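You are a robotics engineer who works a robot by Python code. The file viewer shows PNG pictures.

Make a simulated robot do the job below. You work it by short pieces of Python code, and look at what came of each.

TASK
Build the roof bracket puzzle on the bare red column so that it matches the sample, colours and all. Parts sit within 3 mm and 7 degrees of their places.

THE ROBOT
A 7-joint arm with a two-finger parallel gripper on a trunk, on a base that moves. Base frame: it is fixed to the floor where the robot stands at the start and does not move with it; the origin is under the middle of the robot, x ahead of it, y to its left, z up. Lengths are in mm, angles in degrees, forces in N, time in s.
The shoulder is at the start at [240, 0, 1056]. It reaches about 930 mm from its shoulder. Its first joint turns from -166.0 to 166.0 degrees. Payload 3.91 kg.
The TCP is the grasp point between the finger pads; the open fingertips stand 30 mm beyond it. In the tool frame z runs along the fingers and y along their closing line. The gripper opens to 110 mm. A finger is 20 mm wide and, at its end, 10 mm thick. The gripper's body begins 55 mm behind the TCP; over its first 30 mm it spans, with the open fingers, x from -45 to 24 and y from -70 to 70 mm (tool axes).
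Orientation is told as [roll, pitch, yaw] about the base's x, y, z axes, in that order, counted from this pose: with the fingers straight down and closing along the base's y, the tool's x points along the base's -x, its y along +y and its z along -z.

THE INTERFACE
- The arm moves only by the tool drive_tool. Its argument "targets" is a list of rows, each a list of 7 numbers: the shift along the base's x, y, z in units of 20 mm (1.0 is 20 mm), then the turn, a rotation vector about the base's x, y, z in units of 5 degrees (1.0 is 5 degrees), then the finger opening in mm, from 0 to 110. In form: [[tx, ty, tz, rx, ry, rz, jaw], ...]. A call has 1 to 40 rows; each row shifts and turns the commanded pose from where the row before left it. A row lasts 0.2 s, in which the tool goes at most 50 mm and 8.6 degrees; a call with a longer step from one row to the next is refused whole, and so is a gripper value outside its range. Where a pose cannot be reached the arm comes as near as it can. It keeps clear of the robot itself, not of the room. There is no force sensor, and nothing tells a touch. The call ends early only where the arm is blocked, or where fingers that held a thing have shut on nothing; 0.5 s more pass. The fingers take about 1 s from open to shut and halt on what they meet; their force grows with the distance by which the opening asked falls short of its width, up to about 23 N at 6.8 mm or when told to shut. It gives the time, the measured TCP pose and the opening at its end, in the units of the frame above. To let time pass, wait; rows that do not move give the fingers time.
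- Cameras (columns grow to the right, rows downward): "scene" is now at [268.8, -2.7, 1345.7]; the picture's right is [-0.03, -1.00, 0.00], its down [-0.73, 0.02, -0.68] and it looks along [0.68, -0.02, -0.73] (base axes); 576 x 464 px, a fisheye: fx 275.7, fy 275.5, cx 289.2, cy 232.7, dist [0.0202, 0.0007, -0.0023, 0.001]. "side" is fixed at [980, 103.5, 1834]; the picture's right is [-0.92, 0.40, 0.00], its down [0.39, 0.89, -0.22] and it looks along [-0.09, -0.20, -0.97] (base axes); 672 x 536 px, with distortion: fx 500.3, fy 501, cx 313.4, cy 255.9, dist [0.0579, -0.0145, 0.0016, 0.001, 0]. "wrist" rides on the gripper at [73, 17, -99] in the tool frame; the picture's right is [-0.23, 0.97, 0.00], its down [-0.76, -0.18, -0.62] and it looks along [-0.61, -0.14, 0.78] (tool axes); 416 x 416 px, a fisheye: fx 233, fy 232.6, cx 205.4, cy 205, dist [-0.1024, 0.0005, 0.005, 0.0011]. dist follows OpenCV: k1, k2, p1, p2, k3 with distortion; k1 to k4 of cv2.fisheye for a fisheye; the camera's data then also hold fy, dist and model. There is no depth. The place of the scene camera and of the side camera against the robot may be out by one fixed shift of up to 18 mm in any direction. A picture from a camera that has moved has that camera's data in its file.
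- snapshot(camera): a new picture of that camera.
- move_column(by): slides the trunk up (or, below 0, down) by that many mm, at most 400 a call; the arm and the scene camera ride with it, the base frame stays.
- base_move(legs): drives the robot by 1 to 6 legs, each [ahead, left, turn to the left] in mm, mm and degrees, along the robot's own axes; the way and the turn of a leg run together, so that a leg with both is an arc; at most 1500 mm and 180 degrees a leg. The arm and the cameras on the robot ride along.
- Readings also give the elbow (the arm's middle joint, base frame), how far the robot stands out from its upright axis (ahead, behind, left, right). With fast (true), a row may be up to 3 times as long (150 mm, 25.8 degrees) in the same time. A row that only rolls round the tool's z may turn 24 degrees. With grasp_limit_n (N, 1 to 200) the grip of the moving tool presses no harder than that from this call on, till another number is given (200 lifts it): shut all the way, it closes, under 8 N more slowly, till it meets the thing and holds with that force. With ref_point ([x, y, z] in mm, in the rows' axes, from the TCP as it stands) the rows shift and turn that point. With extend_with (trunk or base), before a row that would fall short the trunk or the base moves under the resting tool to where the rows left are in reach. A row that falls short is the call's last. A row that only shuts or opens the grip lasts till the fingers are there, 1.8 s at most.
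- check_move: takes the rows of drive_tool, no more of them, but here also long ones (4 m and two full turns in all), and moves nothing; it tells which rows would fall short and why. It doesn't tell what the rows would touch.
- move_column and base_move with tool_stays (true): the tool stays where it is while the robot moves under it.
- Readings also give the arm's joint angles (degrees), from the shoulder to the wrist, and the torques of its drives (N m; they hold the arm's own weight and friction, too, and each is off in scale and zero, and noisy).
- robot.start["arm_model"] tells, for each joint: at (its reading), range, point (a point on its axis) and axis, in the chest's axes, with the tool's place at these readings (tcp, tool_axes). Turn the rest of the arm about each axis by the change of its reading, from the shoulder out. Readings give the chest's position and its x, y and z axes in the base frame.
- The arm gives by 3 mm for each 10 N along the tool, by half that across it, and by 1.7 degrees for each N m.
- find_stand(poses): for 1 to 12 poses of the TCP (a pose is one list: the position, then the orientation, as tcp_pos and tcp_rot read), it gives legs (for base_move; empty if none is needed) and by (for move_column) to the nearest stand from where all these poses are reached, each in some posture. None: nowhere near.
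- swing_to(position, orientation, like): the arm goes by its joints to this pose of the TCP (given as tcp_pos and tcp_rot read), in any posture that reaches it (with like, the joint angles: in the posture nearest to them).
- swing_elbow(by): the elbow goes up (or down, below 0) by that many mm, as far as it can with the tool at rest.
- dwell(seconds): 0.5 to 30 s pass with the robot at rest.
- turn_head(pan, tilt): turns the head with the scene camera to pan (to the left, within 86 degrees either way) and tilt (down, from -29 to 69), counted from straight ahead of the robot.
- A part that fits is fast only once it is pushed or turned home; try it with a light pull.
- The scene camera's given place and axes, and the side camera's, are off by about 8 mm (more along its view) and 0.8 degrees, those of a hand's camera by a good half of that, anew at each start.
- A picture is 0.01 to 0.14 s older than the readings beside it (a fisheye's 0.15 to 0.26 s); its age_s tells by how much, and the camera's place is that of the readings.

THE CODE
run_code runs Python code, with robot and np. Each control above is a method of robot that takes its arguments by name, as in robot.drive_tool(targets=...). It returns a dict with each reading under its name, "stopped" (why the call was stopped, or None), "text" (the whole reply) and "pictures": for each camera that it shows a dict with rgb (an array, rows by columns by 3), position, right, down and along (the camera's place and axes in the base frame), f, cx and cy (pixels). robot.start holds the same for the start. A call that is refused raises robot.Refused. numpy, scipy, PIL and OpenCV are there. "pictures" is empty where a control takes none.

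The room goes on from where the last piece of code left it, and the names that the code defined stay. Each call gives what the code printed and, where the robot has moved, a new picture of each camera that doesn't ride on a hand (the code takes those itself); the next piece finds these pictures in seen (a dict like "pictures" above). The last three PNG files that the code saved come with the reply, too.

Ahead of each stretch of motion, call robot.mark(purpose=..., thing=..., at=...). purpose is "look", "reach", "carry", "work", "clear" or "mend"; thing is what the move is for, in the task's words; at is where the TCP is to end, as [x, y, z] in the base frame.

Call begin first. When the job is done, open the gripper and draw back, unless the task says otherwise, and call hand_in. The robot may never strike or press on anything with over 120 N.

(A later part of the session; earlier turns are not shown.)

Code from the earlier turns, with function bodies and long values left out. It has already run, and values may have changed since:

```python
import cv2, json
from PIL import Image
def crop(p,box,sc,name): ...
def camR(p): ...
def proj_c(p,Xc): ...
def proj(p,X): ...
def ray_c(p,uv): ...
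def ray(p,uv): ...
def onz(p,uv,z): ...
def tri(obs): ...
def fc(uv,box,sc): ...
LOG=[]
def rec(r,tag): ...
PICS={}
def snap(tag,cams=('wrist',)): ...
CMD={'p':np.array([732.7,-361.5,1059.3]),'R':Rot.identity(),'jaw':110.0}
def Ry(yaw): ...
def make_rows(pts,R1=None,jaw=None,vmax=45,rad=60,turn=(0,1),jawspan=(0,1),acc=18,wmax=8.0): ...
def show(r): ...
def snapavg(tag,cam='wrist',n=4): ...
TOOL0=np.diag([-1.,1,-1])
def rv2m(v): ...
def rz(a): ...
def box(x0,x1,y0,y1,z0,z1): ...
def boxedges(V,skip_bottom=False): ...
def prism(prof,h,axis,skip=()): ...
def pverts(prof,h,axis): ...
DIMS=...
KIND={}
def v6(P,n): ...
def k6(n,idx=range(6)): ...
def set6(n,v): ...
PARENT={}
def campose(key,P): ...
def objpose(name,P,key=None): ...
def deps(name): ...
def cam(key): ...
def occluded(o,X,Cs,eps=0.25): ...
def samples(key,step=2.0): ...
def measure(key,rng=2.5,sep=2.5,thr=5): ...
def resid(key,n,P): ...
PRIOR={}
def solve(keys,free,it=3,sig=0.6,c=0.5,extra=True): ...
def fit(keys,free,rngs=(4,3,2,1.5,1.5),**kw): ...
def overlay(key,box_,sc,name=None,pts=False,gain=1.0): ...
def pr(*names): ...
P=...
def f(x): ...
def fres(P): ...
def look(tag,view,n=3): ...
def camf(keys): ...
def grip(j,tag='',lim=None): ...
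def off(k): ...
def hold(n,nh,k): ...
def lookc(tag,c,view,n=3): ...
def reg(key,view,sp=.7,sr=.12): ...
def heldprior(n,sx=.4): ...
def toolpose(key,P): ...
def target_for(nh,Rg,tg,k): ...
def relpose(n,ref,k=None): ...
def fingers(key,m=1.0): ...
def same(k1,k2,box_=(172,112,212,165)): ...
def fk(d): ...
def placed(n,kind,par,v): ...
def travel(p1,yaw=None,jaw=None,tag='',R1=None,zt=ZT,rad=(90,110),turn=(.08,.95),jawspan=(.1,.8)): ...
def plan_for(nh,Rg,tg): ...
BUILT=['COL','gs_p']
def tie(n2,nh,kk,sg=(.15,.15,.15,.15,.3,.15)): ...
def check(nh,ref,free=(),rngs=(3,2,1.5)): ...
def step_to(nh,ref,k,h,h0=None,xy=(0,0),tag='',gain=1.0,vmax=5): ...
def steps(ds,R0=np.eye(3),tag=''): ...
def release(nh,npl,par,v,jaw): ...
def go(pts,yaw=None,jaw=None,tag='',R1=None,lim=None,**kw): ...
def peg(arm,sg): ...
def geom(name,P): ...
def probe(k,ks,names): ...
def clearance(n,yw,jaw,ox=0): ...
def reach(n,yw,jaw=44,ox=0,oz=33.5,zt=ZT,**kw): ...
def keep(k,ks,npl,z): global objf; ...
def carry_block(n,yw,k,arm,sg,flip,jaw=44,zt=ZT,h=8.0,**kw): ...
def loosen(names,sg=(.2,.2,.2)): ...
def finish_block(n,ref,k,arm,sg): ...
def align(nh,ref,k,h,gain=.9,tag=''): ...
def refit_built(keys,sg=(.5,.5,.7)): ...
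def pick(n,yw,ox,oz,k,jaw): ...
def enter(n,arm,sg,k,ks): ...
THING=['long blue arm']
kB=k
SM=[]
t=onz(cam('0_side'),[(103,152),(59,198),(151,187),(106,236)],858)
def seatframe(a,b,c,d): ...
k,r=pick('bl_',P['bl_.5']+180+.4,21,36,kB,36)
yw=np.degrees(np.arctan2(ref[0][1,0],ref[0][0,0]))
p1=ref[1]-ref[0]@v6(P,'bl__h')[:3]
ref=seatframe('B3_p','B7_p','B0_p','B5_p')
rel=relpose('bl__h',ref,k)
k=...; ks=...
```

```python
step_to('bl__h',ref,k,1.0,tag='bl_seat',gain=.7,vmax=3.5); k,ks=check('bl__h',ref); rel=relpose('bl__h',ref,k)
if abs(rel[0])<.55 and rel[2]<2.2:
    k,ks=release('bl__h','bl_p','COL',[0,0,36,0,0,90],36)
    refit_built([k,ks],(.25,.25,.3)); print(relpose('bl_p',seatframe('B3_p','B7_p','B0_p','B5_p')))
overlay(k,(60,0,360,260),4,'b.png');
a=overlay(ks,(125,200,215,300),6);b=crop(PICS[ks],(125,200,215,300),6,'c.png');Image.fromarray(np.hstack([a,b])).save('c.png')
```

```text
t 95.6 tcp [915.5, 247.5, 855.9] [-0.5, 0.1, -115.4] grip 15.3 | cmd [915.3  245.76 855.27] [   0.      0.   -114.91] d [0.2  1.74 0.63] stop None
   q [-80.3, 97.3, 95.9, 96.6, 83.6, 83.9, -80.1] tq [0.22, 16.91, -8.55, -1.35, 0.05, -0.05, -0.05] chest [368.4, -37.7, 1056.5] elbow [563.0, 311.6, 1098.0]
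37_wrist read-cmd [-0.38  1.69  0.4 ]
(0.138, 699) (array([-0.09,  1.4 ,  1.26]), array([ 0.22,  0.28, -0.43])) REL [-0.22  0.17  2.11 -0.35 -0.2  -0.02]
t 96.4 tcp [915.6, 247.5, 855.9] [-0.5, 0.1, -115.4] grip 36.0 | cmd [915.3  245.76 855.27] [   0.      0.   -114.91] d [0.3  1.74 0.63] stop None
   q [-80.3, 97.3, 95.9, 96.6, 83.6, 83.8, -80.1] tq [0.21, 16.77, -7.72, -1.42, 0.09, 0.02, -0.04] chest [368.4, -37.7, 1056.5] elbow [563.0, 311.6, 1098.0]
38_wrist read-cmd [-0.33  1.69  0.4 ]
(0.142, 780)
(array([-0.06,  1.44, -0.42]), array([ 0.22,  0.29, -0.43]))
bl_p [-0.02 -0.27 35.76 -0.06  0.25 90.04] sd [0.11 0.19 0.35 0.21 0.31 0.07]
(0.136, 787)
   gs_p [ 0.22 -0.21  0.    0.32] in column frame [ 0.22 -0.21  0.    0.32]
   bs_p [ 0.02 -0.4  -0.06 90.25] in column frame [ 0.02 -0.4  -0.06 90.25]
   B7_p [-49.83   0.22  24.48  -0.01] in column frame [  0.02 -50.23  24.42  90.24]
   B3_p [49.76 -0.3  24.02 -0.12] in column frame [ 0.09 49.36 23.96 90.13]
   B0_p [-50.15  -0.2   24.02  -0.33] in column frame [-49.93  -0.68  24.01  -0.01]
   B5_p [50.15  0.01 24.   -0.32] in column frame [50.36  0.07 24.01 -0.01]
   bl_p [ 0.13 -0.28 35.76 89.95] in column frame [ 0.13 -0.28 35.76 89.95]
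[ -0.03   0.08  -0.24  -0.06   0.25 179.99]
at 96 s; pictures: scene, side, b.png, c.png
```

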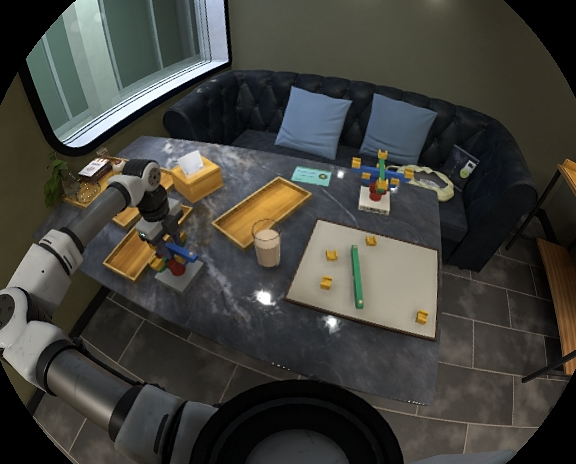

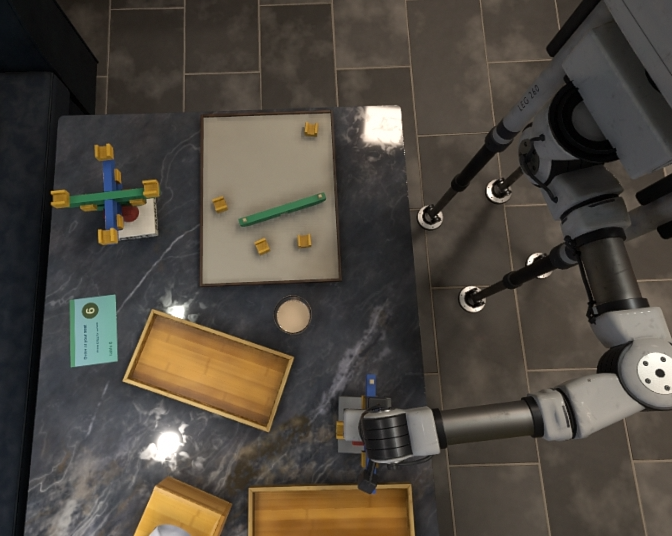

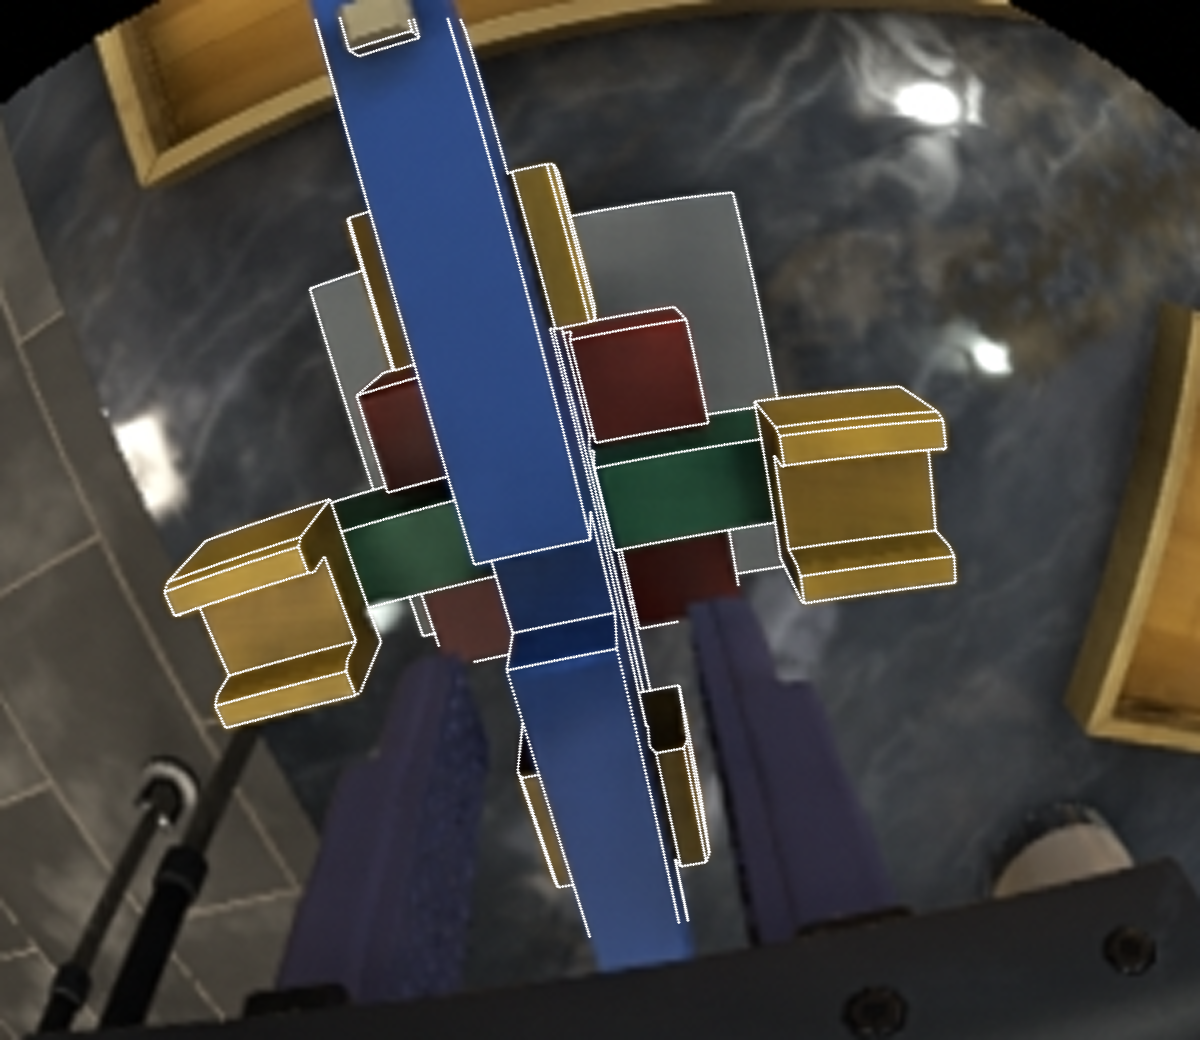

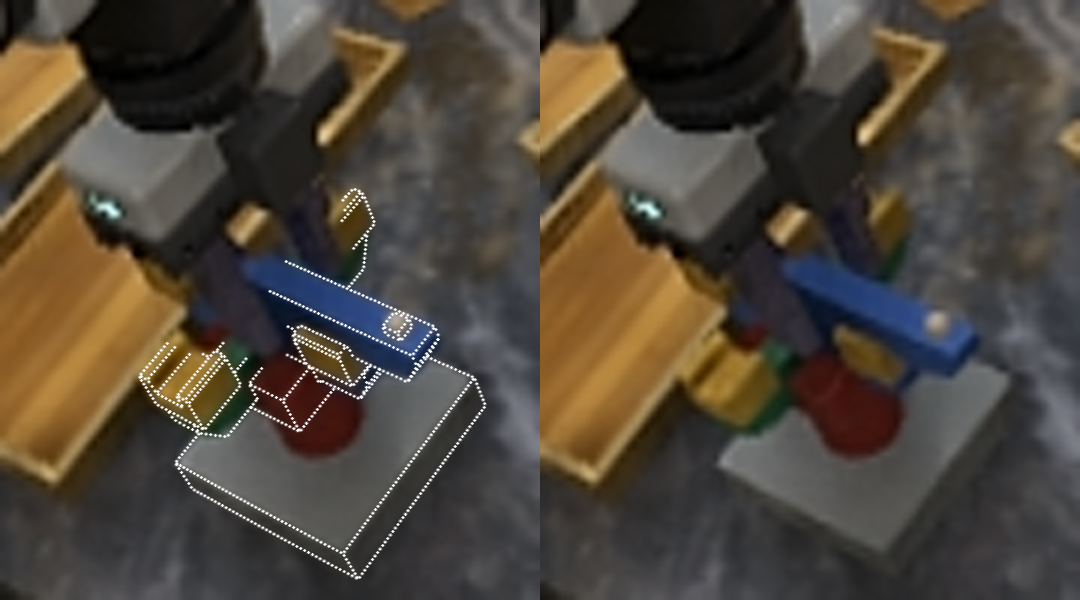

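```python
keep(k,ks,'bl_p',36); P['bl_p.3']=P['bl_p.4']=0.; refit_built([k,ks],(.25,.25,.3))
THING=['long green arm']
k=reach('gl',P['gl.5']+180+.3,jaw=36,ox=21,oz=42,zt=930,rad=(55,100))
print([PICS[q]['age_s'] for q in('6_wrist','18_wrist','B5a_wrist','37_wrist','38_wrist',k)])
```

```text
(0.138, 787)
   gs_p [ 0.25 -0.22  0.    0.31] in column frame [ 0.25 -0.22  0.    0.31]
   bs_p [ 0.04 -0.41 -0.06 90.25] in column frame [ 0.04 -0.41 -0.06 90.25]
   B7_p [-49.78   0.2   24.48  -0.03] in column frame [  0.05 -50.19  24.42  90.22]
   B3_p [49.7  -0.34 24.02 -0.06] in column frame [ 0.17 49.3  23.96 90.18]
   B0_p [-50.15  -0.21  24.02  -0.35] in column frame [-49.9   -0.71  24.01  -0.04]
   B5_p [50.19 -0.01 24.   -0.35] in column frame [50.44  0.04 24.01 -0.04]
   bl_p [ 0.17 -0.23 35.76 89.89] in column frame [ 0.17 -0.23 35.76 89.89]
clear [('B6', 41.0), ('B4', 73.6)]
16 every row is in reach min z near glass 930.0
t 100.2 tcp [879.8, -231.2, 778.4] [-0.4, -0.1, 174.5] grip 36.0 | cmd [ 878.26 -232.22  778.46] [  0.     0.   174.96] d [ 1.54  1.02 -0.06] stop None
   q [-29.6, 92.8, 103.3, 112.1, 92.3, 77.0, -76.8] tq [-0.13, 15.56, -7.81, -0.07, -0.04, 0.05, -0.08] chest [368.6, -39.2, 1057.9] elbow [797.3, 108.7, 1069.3]
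gla_wrist read-cmd [ 0.85  1.4  -0.7 ]
(0.104, 203) (array([ 0.52,  0.09, -1.4 ]), array([ 0.4 ,  0.16, -0.54])) change [ 0.04  0.06  0.    0.    0.   -0.09]
[0.169, 0.192, 0.191, 0.176, 0.18, 0.182]
at 100 s; pictures: scene, side, a.png
```

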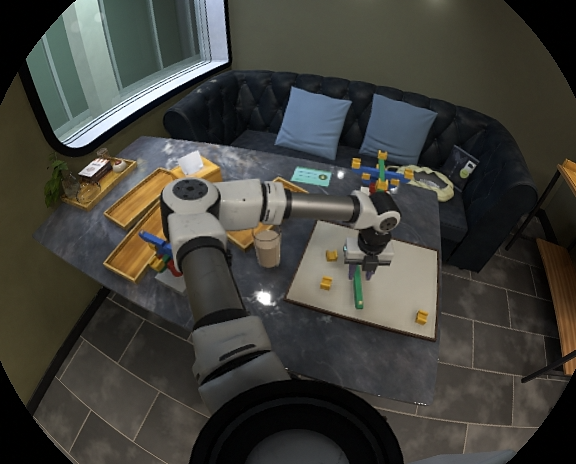

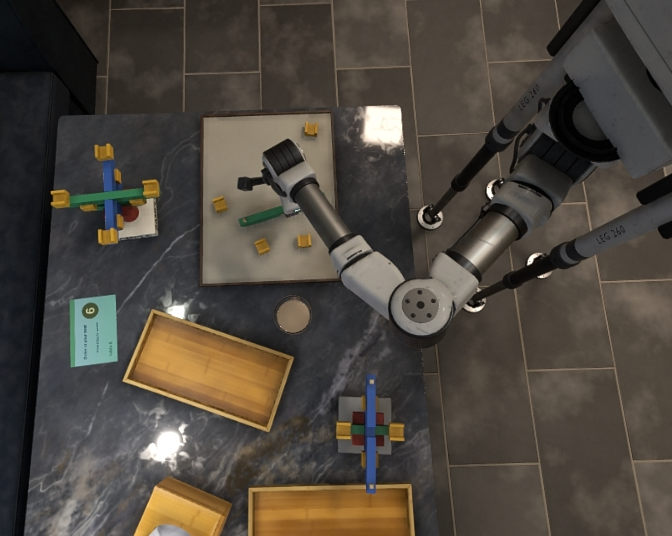

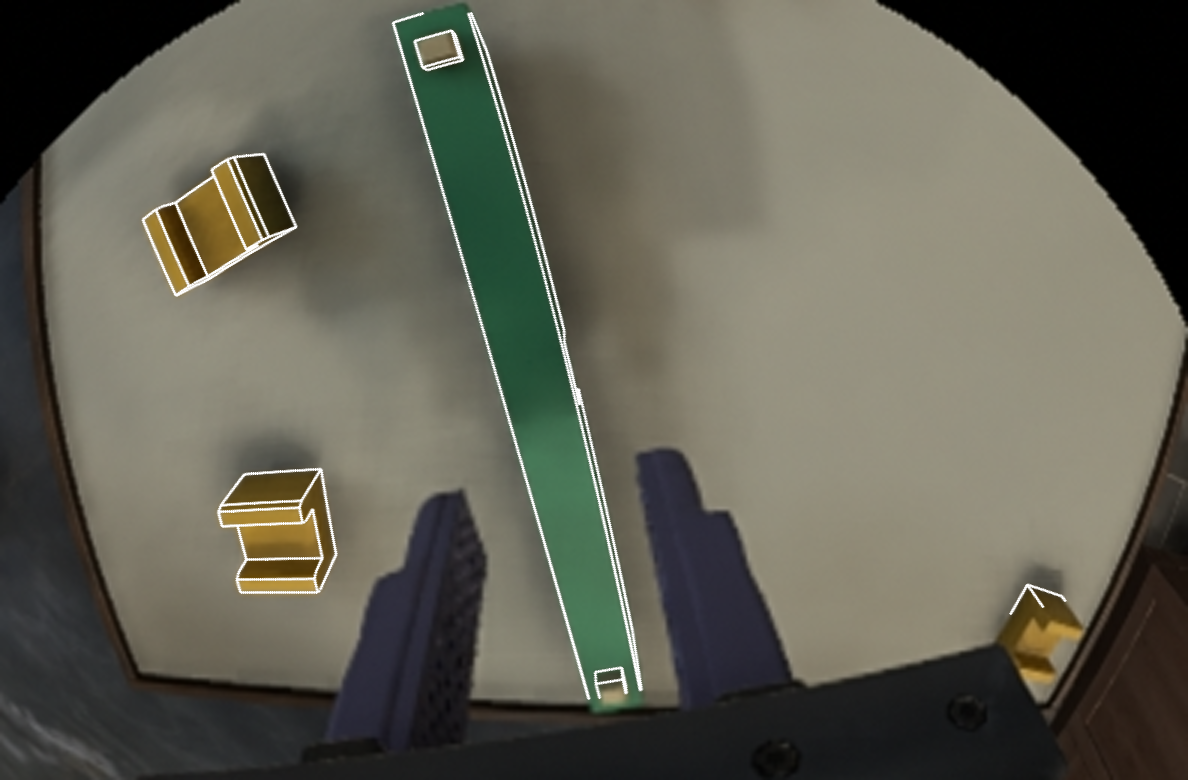

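```python
k,r=pick('gl',P['gl.5']+180+.4,21,43,k,36)
overlay(k,(20,0,400,260),3,'a.png',pts=True)
assert 13<r['grip_width']<17
def glframe():
    R,t=seatframe('B5_p','B0_p','B3_p','B7_p'); tb=objpose('bl_p',P)[1]; print('notch vs groove line',R.T@(tb-t)); return R,tb
ref=glframe()
yw=np.degrees(np.arctan2(ref[0][1,0],ref[0][0,0])); p1=ref[1]-ref[0]@v6(P,'gl_h')[:3]
robot.mark(purpose='carry',thing=THING[0],at=[float(v) for v in p1])
travel(p1+[.2,-1.4,28],yw+.4,tag='gl_carry',zt=940,rad=(90,50),turn=(.1,.92))
k,ks=check('gl_h',ref,free=k6('gl_h'),rngs=(4,3,2,1.5)); pr('gl_h')
refit_built([k,ks,'38_wrist'],(.25,.25,.3)); ref=glframe(); print(relpose('gl_h',ref,k))
overlay(k,(20,0,400,260),3,'b.png',pts=True);
```

```text
t 101.0 tcp [878.1, -231.1, 750.7] [-0.4, -0.2, 174.5] grip 36.0 | cmd [ 877.78 -232.25  749.76] [  0.     0.   174.97] d [0.32 1.15 0.94] stop None
   q [-29.0, 90.8, 106.1, 111.2, 95.0, 75.2, -77.1] tq [0.13, 14.73, -8.04, 0.15, 0.06, -0.03, -0.02] chest [368.7, -39.2, 1057.8] elbow [802.1, 106.0, 1053.6]
t 102.0 tcp [878.1, -231.2, 750.9] [-0.4, -0.2, 174.5] grip 15.1 | cmd [ 877.78 -232.25  749.76] [  0.     0.   174.97] d [0.32 1.05 1.14] stop None
   q [-29.0, 90.8, 106.1, 111.2, 95.0, 75.1, -77.1] tq [-0.09, 14.72, -8.06, 0.15, 0.01, 0.01, -0.08] chest [368.6, -39.2, 1057.9] elbow [802.1, 106.0, 1053.6]
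glg_wrist read-cmd [ 0.6   0.66 -0.01]
(0.109, 264)
moved [1.16 0.36 0.   0.   0.   0.  ] (array([ 0.09,  0.37, -0.18]), array([ 0.42,  0.22, -0.43]))
gl_h [-22.81   0.02 -43.01   0.     0.     0.03] sd [0 0 0 0 0 0]
notch vs groove line [-0.06 -0.11 -0.24]
17 every row is in reach min z near glass 940.0
t 105.9 tcp [904.3, 277.8, 890.2] [-0.4, -0.3, 155.2] grip 15.1 | cmd [904.08 275.47 889.56] [  0.    0.  155.4] d [0.22 2.33 0.64] stop None
   q [-83.2, 93.3, 87.6, 94.9, 87.0, 92.3, 13.1] tq [0.85, 16.63, -8.78, -0.82, 0.02, -0.16, -0.04] chest [368.7, -38.8, 1057.2] elbow [545.8, 312.9, 1079.7]
39_wrist read-cmd [-0.13  1.48 -0.24]
(0.161, 654) (array([-0.01,  1.38,  0.02]), array([ 0.49,  0.11, -0.34])) REL [-0.02 -0.43 27.94 -0.36 -0.17  0.15]
gl_h [-22.88  -0.03 -42.98   0.04   0.13   0.09] sd [0.36 0.08 0.32 0.09 0.35 0.08]
(0.146, 1361)
   gs_p [ 0.25 -0.19  0.    0.32] in column frame [ 0.25 -0.19  0.    0.32]
   bs_p [ 0.07 -0.36 -0.06 90.28] in column frame [ 0.07 -0.36 -0.06 90.28]
   B7_p [-49.73   0.25  24.48  -0.07] in column frame [  0.07 -50.09  24.42  90.21]
   B3_p [49.7  -0.31 24.02  0.  ] in column frame [ 0.14 49.34 23.96 90.28]
   B0_p [-50.15  -0.21  24.02  -0.37] in column frame [-49.9   -0.68  24.01  -0.05]
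   B5_p [50.19  0.03 24.   -0.39] in column frame [50.43  0.12 24.01 -0.06]
   bl_p [ 0.17 -0.25 35.76 89.89] in column frame [ 0.17 -0.25 35.76 89.89]
notch vs groove line [-0.06 -0.03 -0.24]
[-0.01 -0.5  27.94 -0.34 -0.17  0.12]
at 106 s; pictures: scene, side, a.png, b.png
```

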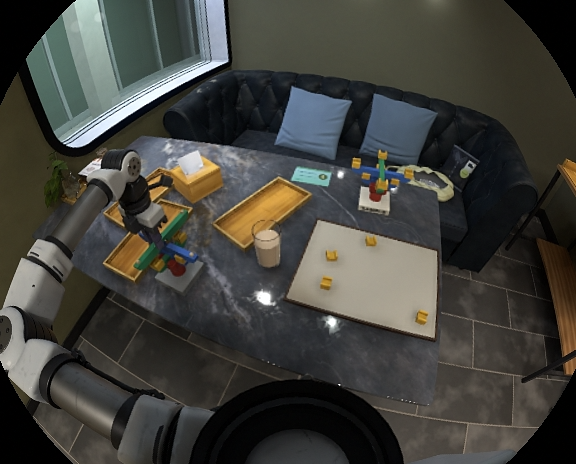

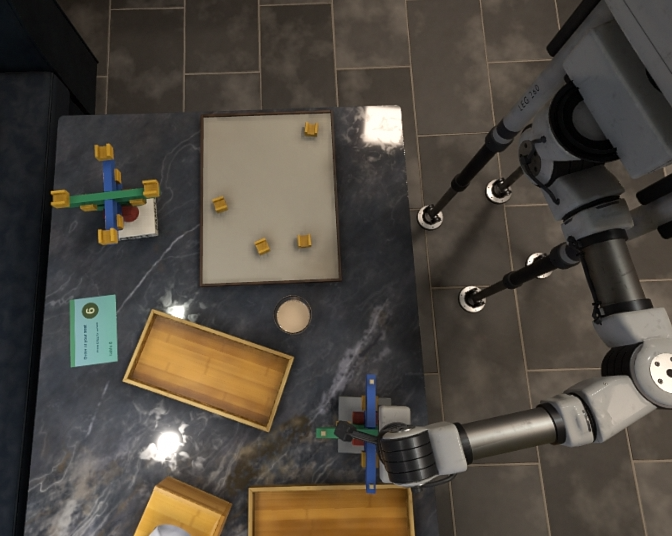

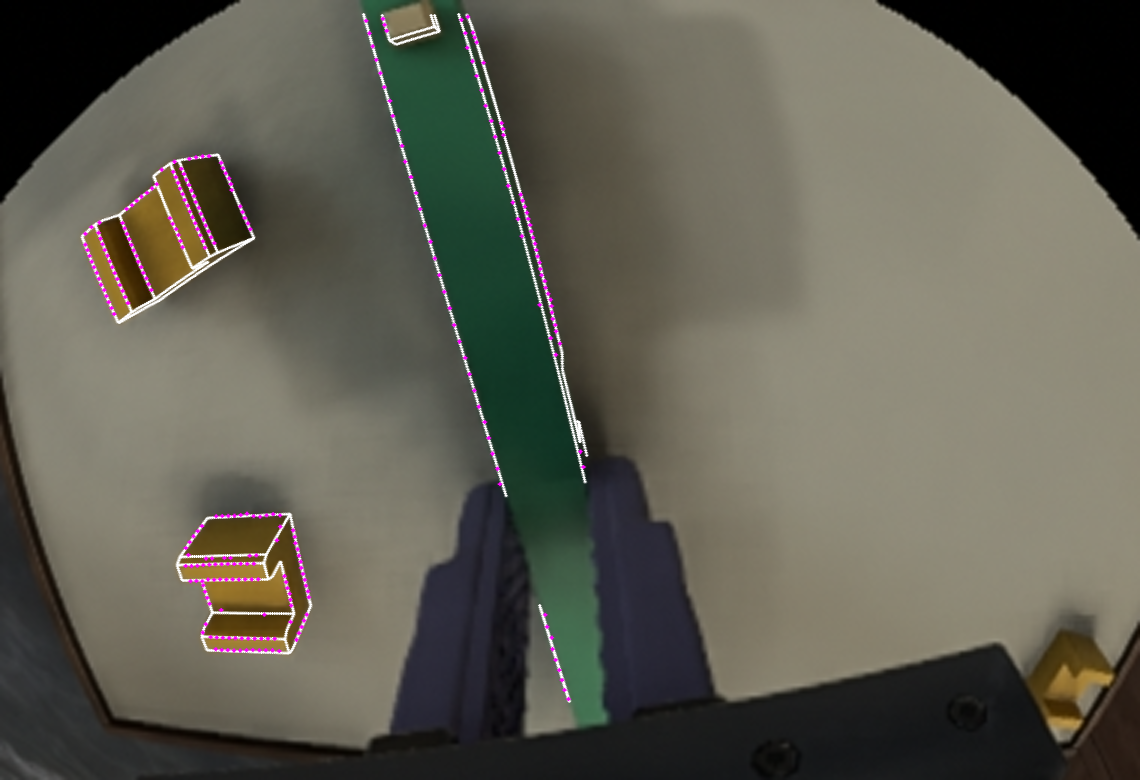

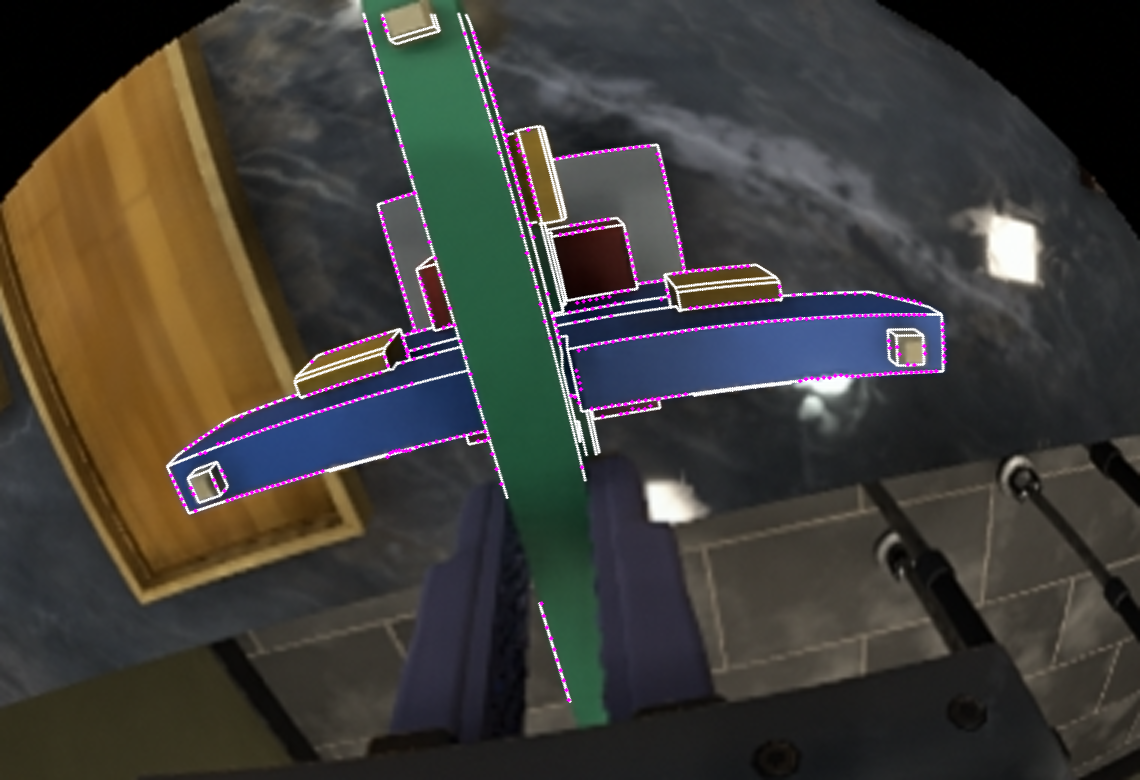

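```python
kk=k
for n in('B4','B6','gl'):
    for i in(0,1,5): PRIOR[n+'.%d'%i]=(P[n+'.%d'%i],.3)
print(fit(['gla_wrist','glg_wrist','B5a_wrist','3_wrist'],sum([k6(q) for q in('gla_wrist','glg_wrist','B5a_wrist','3_wrist')],[])+k6('B4',(0,1,5))+k6('B6',(0,1,5))+k6('gl',(0,1,5))+k6('gl_2',(1,5)),rngs=(1.5,1.5),extra=False))
Rt,pt=toolpose('glg_wrist',P); print('if unmoved',(Rt@TOOL0).T@(objpose('gl',P)[1]-pt))
ims=[]
x0=P['gl_h.0']
for x in(-21.6,-22.2,-22.8):
    P['gl_h.0']=x; o=crop(PICS[k],(138,0,176,24),12,'a.png'); R,t=objpose('gl_h',P,k)
    V=box(-94,-86,-4,4,24,29)@R.T+t; uv=(proj(cam(k),V)-[138,0]+.5)*12-.5
    for i in range(8):
        for b in(1,2,4):
            if not i&b: cv2.line(o,tuple(map(int,uv[i])),tuple(map(int,uv[i|b])),(255,0,0) if i&1 else (0,0,255),1,cv2.LINE_AA)
    ims.append(o)
P['gl_h.0']=x0
ims.append(crop(PICS[k],(138,0,176,24),12,'a.png'))
o=crop(PICS['gla_wrist'],(148,4,186,28),12,'a.png'); R,t=objpose('gl',P); V=box(86,94,-4,4,24,29)@R.T+t; uv=(proj(cam('gla_wrist'),V)-[148,4]+.5)*12-.5
o2=crop(PICS['36_wrist'],(138,0,176,24),12,'a.png'); R,t=objpose('bl__h',P,'36_wrist'); V=box(-94,-86,-4,4,24,29)@R.T+t; uv2=(proj(cam('36_wrist'),V)-[138,0]+.5)*12-.5
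for oo,u in((o,uv),(o2,uv2)):
    for i in range(8):
        for b in(1,2,4):
            if not i&b: cv2.line(oo,tuple(map(int,u[i])),tuple(map(int,u[i|b])),(255,0,0) if i&1 else (0,0,255),1,cv2.LINE_AA)
Image.fromarray(np.vstack([np.hstack(ims[:3]),np.hstack([ims[3],o,o2])])).save('a.png')
def sidepeg(ksd,X):
    c=cam(ksd); u=proj(c,X)[0]; im=PICS[ksd]['rgbf'][...,0]; x,y=np.round(u).astype(int)
    w=im[y-4:y+5,x-4:x+5]; yy,xx=np.mgrid[y-4:y+5,x-4:x+5]; w=np.clip(w-(.45*w[2:7,2:7].max()+.55*w.min()),0,None)*(np.maximum(abs(xx-u[0]),abs(yy-u[1]))<3.3)
    return onz(c,[(w*xx).sum()/w.sum(),(w*yy).sum()/w.sum()],X[2])-X
ksd=lookc('39','side',BUILT+['gl_h'])
R,t=objpose('gl_h',P,k); print('green peg',ref[0].T@sidepeg(ksd,t+R@[-90,0,28]))
R,t=objpose('bl_p',P); print('blue pegs',[ref[0].T@sidepeg(ksd,t+R@[sg*90,0,28]) for sg in(-1,1)])
overlay(ksd,(305,365,425,500),7,'b.png');
```

```text
(0.106, 1770)
if unmoved [-21.66   0.36 -42.95]
green peg [ 0.33 -0.05  0.  ]
blue pegs [array([0.34, 0.02, 0.  ]), array([ 0.21, -1.2 ,  0.  ])]
at 106 s; pictures: a.png, b.png
```

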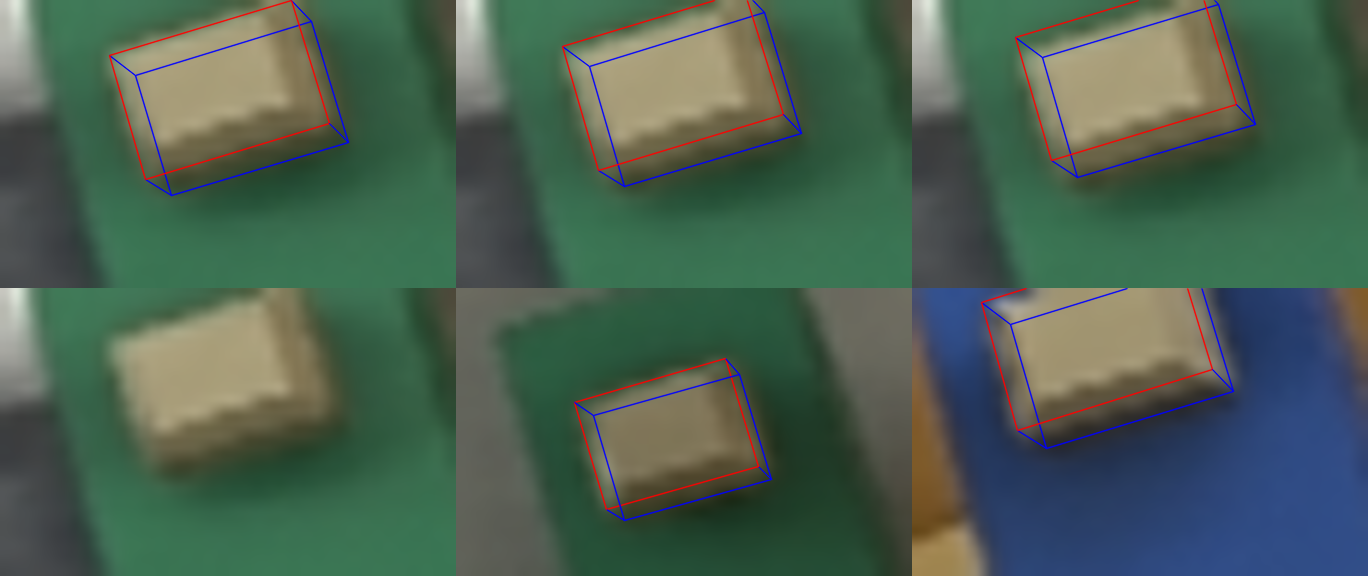

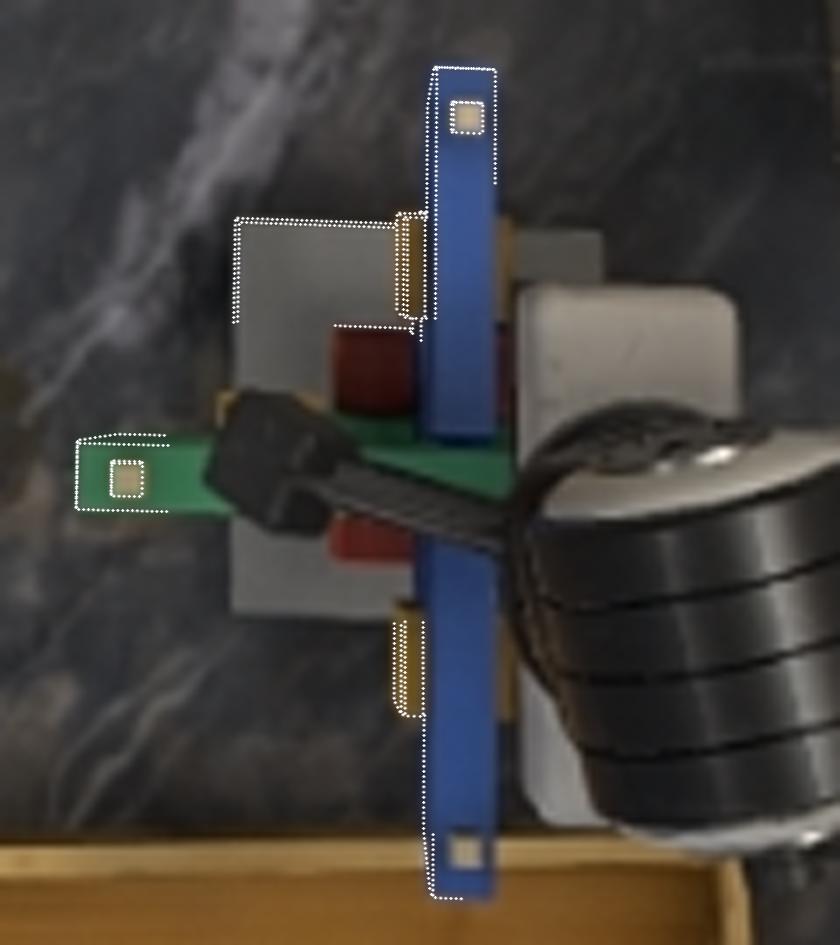

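```python
_geom2=geom
def geom(name,P):
    E,C=_geom2(name,P)
    if KIND[name]!='arm': return E,C
    n=name.lstrip('S'); pp=P['ps' if n[1]=='s' else 'pl']; h=P['ah']; E=list(E[:-24]); C=[C[0],C[1],C[3]]
    sq=np.array([(-1,-1),(1,-1),(1,1),(-1,1)],float)
    for sg in(-1,1):
        L=[np.c_[sq*w/2+[sg*pp,0],np.full(4,h+z)] for w,z in((P['pw'],0),(P['pw'],P['p1']),(P['pt'],P['ph']))]
        C.append(np.vstack(L))
        for i in range(4):
            E+=[(l[i],l[(i+1)%4]) for l in L]+[(L[0][i],L[1][i])]
    return np.array(E,float),C
P.update(p1=4.3,pt=5.6,ph=6,pw=8); PRIOR.update(p1=(4.3,1),pt=(5.6,1),ph=(6,1),pw=(8,.3)); DIMS['arm']+=['p1','pt']
kp=['3_wrist','4_wrist','6_wrist','10_wrist','11_wrist','bsg_wrist','12_wrist','17_wrist','18_wrist','21_wrist']
for it in range(3):
    for q in kp: measure(q,1.2,sep=1.8)
    solve(kp,['p1','pt','ph','pw','ps'],it=2,c=.4,extra=False)
pr('arm')
PRIOR['gl_h.0']=(-22,2); PRIOR['gl_h.2']=(-43,.25); PRIOR['gl_h.4']=(.2,.25)
for x in(-21.5,-22.5):
    P['gl_h.0']=x
    for it in range(3):
        measure(k,1.5,sep=1.8); solve([k],k6('gl_h'),it=2,c=.4,extra=False)
    pr('gl_h')
sv=v6(P,'bl__h')
Image.fromarray(np.vstack([np.hstack([overlay(k,(138,0,176,24),12,pts=True),overlay('36_wrist',(138,0,176,24),12),overlay('gla_wrist',(148,4,186,28),12)]),np.hstack([overlay('12_wrist',(158,56,196,80),12,pts=True),overlay('17_wrist',(100,155,138,179),12,pts=True),overlay('18_wrist',(150,18,188,42),12,pts=True)])])).save('a.png')
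print(relpose('gl_h',ref,k))
```

```text
{'Ls': (125.91, 0.19), 'Ll': (205.47, 0.29), 'aw': (15.91, 0.03), 'ah': (23.73, 0.07), 'nw': (16.98, 0.12), 'ps': (49.99, 0.05), 'pl': (89.95, 0.16), 'pw': (7.86, 0.08), 'ph': (7.3, 0.12), 'cx': (10.66, 0.39), 'cz': (16.71, 0.33), 'p1': (5.1, 0.13), 'pt': (5.88, 0.11)}
gl_h [-21.77  -0.03 -43.02   0.04   0.2    0.07] sd [0.16 0.08 0.23 0.09 0.23 0.07]
gl_h [-23.27  -0.05 -43.02   0.04   0.19   0.05] sd [0.18 0.08 0.23 0.09 0.23 0.07]
[-0.4  -0.51 27.89 -0.34 -0.11  0.08]
at 106 s; pictures: a.png
```

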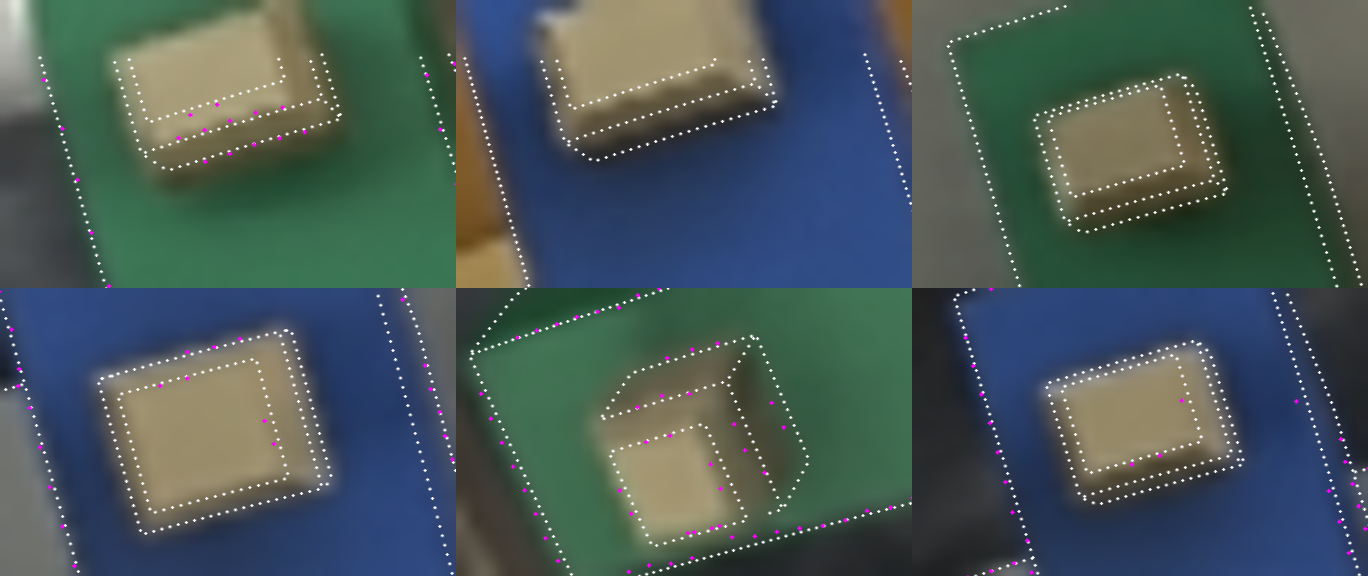

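```python
P['gl_h.0']=-21.82; P['gl_h.5']=.07
print(relpose('gl_h',ref,k))
step_to('gl_h',ref,k,14.5,h0=25.5,tag='gl_mouth',gain=.9,vmax=4)
k0=look('40pre',BUILT+['gl_h']); fit([k0],k6(k0),rngs=(3,2,1.5),extra=False); print('before settling',relpose('gl_h',ref,k0))
def settle():
    r=robot.dwell(seconds=0.5); d=rec(r,'dwell'); d['cmd']=dict(CMD)
settle(); k,ks=check('gl_h',ref)
overlay(k,(20,0,400,260),3,'b.png',pts=True);
```

```text
[ 1.05 -0.51 27.9  -0.34 -0.11  0.1 ]
t 107.1 tcp [906.4, 275.4, 877.6] [-0.4, -0.2, 155.3] grip 15.1 | cmd [904.74 274.65 876.16] [  0.    0.  155.4] d [1.66 0.75 1.44] stop None
   q [-83.0, 92.4, 88.6, 94.9, 87.9, 91.3, 12.9] tq [0.43, 16.84, -8.75, -0.44, 0.05, -0.04, -0.12] chest [368.8, -38.8, 1057.2] elbow [544.7, 313.5, 1073.0]
40pre_wrist read-cmd [1.5  1.45 1.46]
before settling [-0.64 -0.2  13.89 -0.28 -0.09  0.18]
40_wrist read-cmd [1.55 1.36 1.22]
(0.15, 633) (array([ 0.77,  1.26, -0.9 ]), array([ 0.42,  0.11, -0.27])) REL [-0.68 -0.22 13.59 -0.3  -0.09  0.17]
at 108 s; pictures: scene, side, b.png
```

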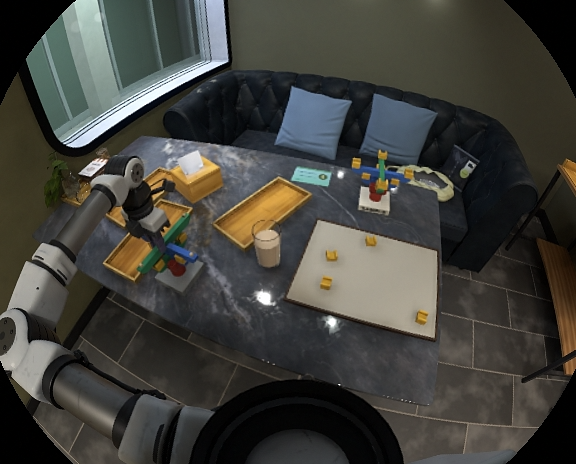

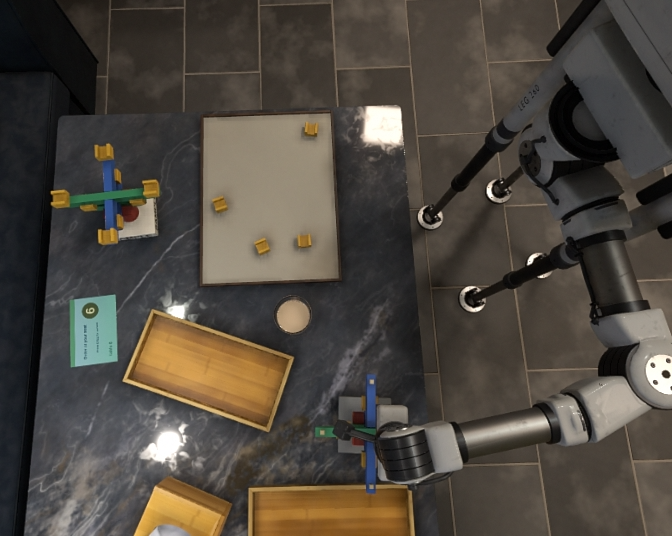

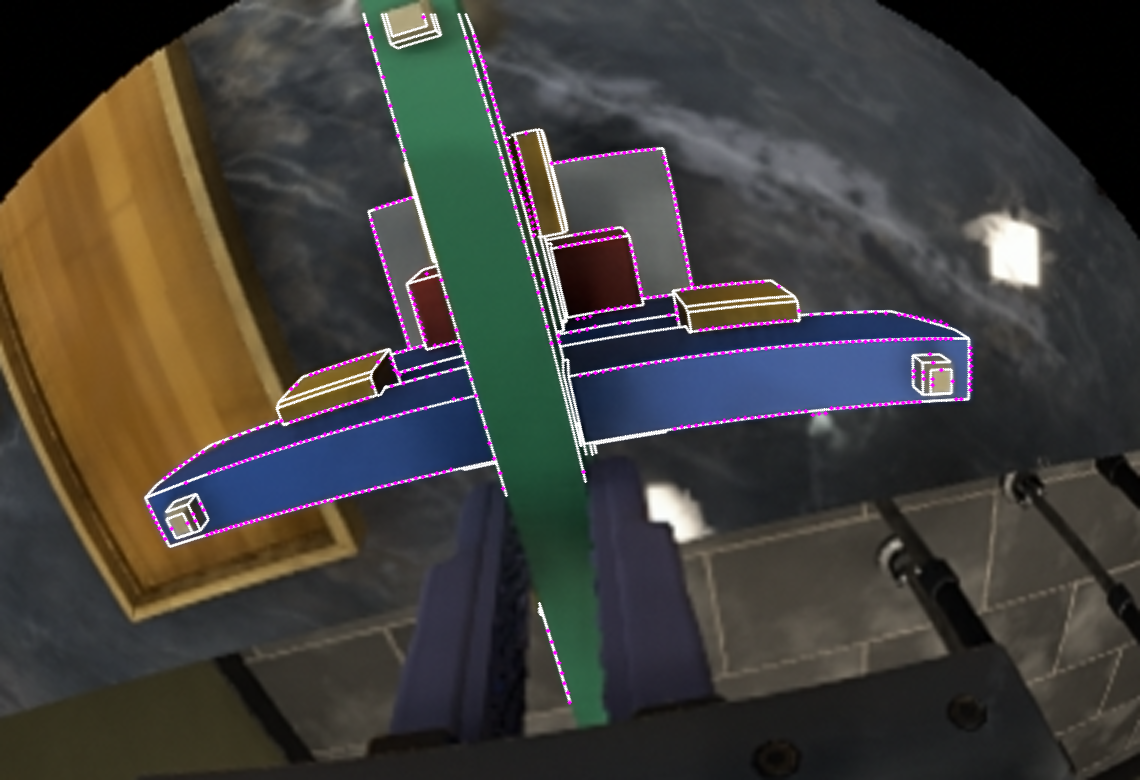

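```python
step_to('gl_h',ref,k,13.0,tag='gl_fine',gain=.75); k,ks=check('gl_h',ref); rel=relpose('gl_h',ref,k)
if np.abs(rel[:2]).max()<.4:
    step_to('gl_h',ref,k,10.3,tag='gl_in',gain=.5); k,ks=check('gl_h',ref); print(same('39_wrist',k,(142,1,172,20)))
```

```text
t 108.0 tcp [904.5, 276.4, 875.0] [-0.4, -0.2, 155.3] grip 15.1 | cmd [904.21 274.71 875.57] [  0.    0.  155.4] d [ 0.29  1.69 -0.57] stop None
   q [-83.2, 92.3, 88.8, 95.1, 88.0, 91.2, 12.9] tq [0.52, 16.75, -8.58, -0.28, 0.07, -0.1, -0.06] chest [368.7, -38.8, 1057.2] elbow [547.5, 312.8, 1071.9]
41_wrist read-cmd [-0.18  1.47 -1.1 ]
(0.146, 633) (array([ 1.14,  1.23, -0.61]), array([ 0.44,  0.05, -0.28])) REL [-0.56 -0.21 13.31 -0.35 -0.04  0.16]
at 108 s; pictures: scene, side
```

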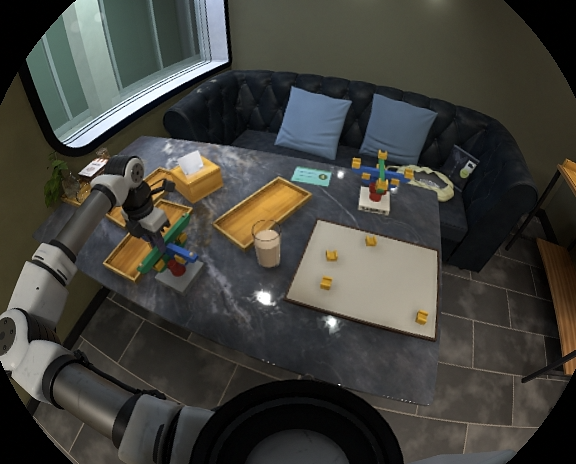

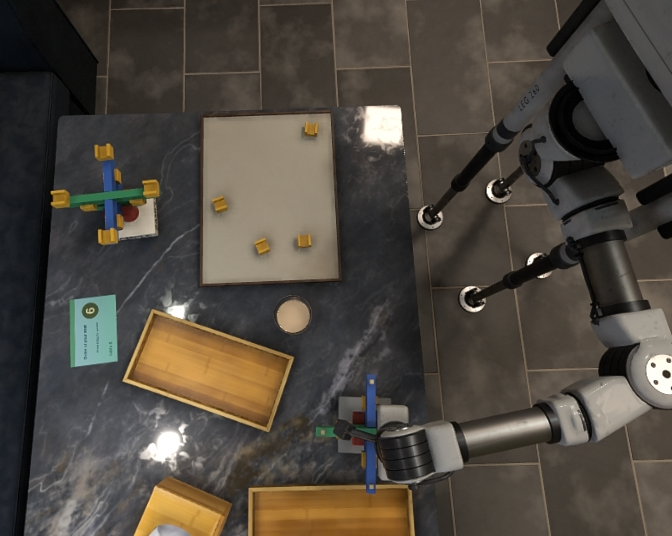

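```python
settle(); k,ks=check('gl_h',ref); rel=relpose('gl_h',ref,k)
if np.abs(rel[:2]).max()<.45:
    step_to('gl_h',ref,k,10.3,tag='gl_in',gain=.5); k,ks=check('gl_h',ref); print(same('39_wrist',k,(142,1,172,20)))
```

```text
42_wrist read-cmd [-0.07  1.32 -1.11]
(0.14, 631) (array([ 0.25,  1.3 , -1.67]), array([ 0.41,  0.1 , -0.26])) REL [ 0.3   0.13 12.24 -0.3  -0.07  0.17]
t 109.0 tcp [905.8, 277.0, 873.9] [-0.4, -0.2, 155.3] grip 15.1 | cmd [904.37 274.71 873.64] [  0.    0.  155.4] d [1.43 2.29 0.26] stop None
   q [-83.2, 92.2, 88.9, 95.1, 88.1, 91.1, 12.9] tq [0.32, 16.34, -8.44, -0.08, 0.18, -0.07, -0.06] chest [368.8, -38.8, 1057.2] elbow [545.2, 316.3, 1073.0]
43_wrist read-cmd [ 0.91  1.84 -0.31]
(0.146, 635) (array([0.08, 1.34, 0.19]), array([ 0.4 ,  0.07, -0.26])) REL [ 0.3   0.11 12.17 -0.29 -0.05  0.17]
(0.998, array([-0.03, -0.01], dtype=float32))
at 109 s; pictures: scene, side
```

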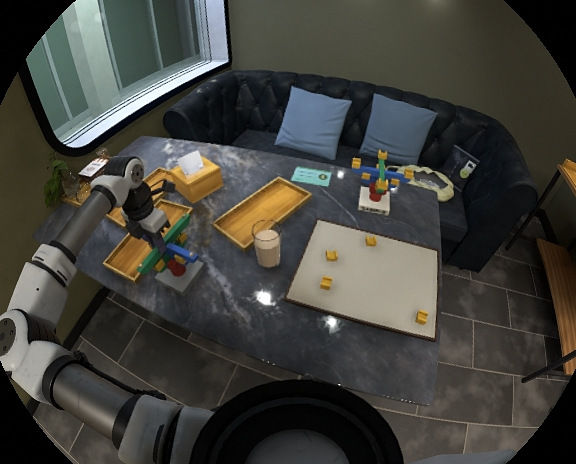

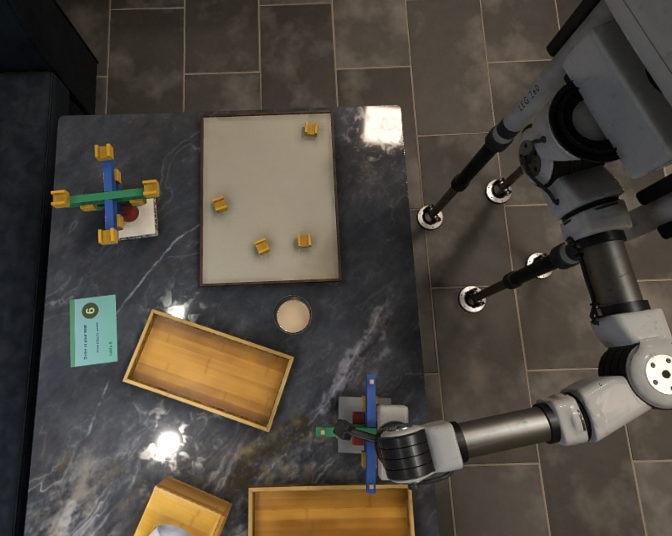

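```python
settle(); k,ks=check('gl_h',ref); print(LOG[-1]['joint torques'],same('39_wrist',k,(142,1,172,20)))
```

```text
44_wrist read-cmd [ 0.91  1.74 -0.32]
(0.147, 624) (array([ 0.1 ,  1.32, -0.96]), array([ 0.39,  0.09, -0.26])) REL [ 0.28  0.12 11.02 -0.28 -0.06  0.18]
[0.6, 17.17, -8.36, -0.57, -0.03, -0.04, -0.05] (0.998, array([-0.03, -0.01], dtype=float32))
at 110 s; pictures: scene, side
```

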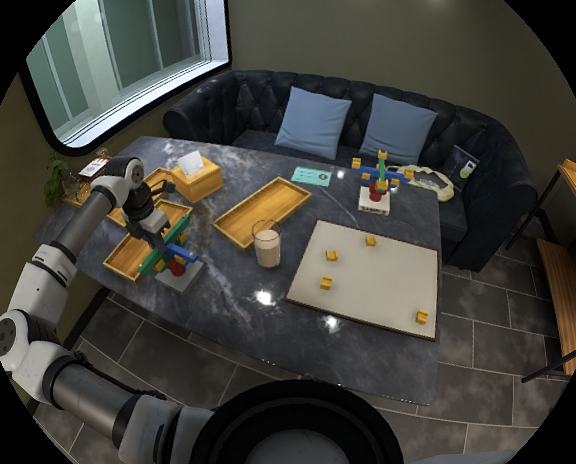

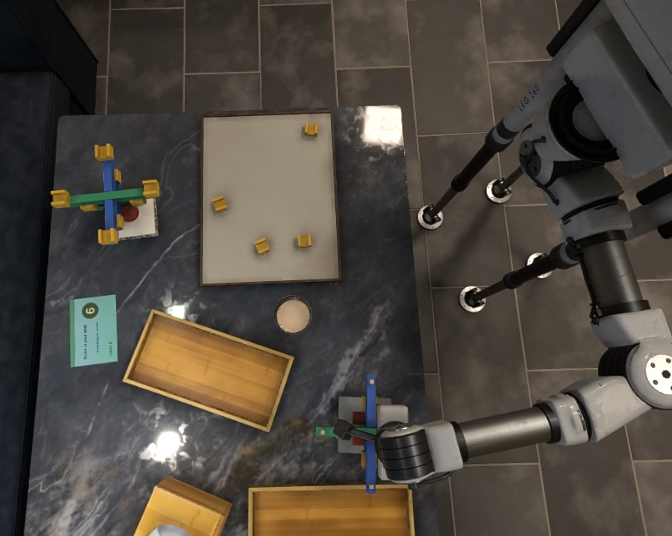

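```python
steps([[-.1,0,-2],[0,0,-2.3],[0,0,0]],ref[0],'gl_in2'); k,ks=check('gl_h',ref); rel=relpose('gl_h',ref,k); sl=same('39_wrist',k,(142,1,172,20)); print(sl)
if rel[2]<7.8 and LOG[-1]['joint torques'][1]>15.7 and np.abs(sl[1]).max()<.4:
    d=rel[2]-.2
    steps([[0,0,-d*.45],[0,0,-d*.35],[0,0,-d*.2],[0,0,0]],ref[0],'gl_seat'); k,ks=check('gl_h',ref)
overlay(k,(20,0,400,260),3,'b.png');
```

```text
t 110.2 tcp [904.9, 276.7, 870.3] [-0.4, -0.2, 155.3] grip 15.1 | cmd [904.46 274.67 869.34] [  0.    0.  155.4] d [0.44 2.03 0.96] stop None
   q [-83.2, 91.9, 89.3, 95.1, 88.5, 90.7, 12.9] tq [0.42, 16.25, -8.5, -0.11, 0.02, -0.11, -0.1] chest [368.8, -38.8, 1057.2] elbow [549.0, 315.6, 1069.2]
45_wrist read-cmd [-0.22  1.5   0.02]
(0.138, 646) (array([ 0.07,  1.42, -0.07]), array([ 0.41,  0.13, -0.26])) REL [ 0.29  0.05  7.6  -0.28 -0.1   0.18]
(0.998, array([-0.01, -0.03], dtype=float32))
t 111.1 tcp [904.3, 276.6, 863.1] [-0.4, -0.2, 155.3] grip 15.1 | cmd [904.46 274.67 861.94] [  0.    0.  155.4] d [-0.16  1.93  1.16] stop None
   q [-83.2, 91.4, 89.8, 95.1, 89.0, 90.2, 12.9] tq [0.39, 16.16, -8.09, -0.72, 0.02, 0.1, -0.01] chest [368.6, -38.9, 1057.3] elbow [545.2, 312.6, 1066.5]
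46_wrist read-cmd [0.02 1.74 0.59]
(0.149, 647) (array([ 0.43,  1.63, -0.25]), array([ 0.35,  0.07, -0.46])) REL [-0.01 -0.2   0.04 -0.26 -0.02 -0.02]
at 111 s; pictures: scene, side, b.png
```

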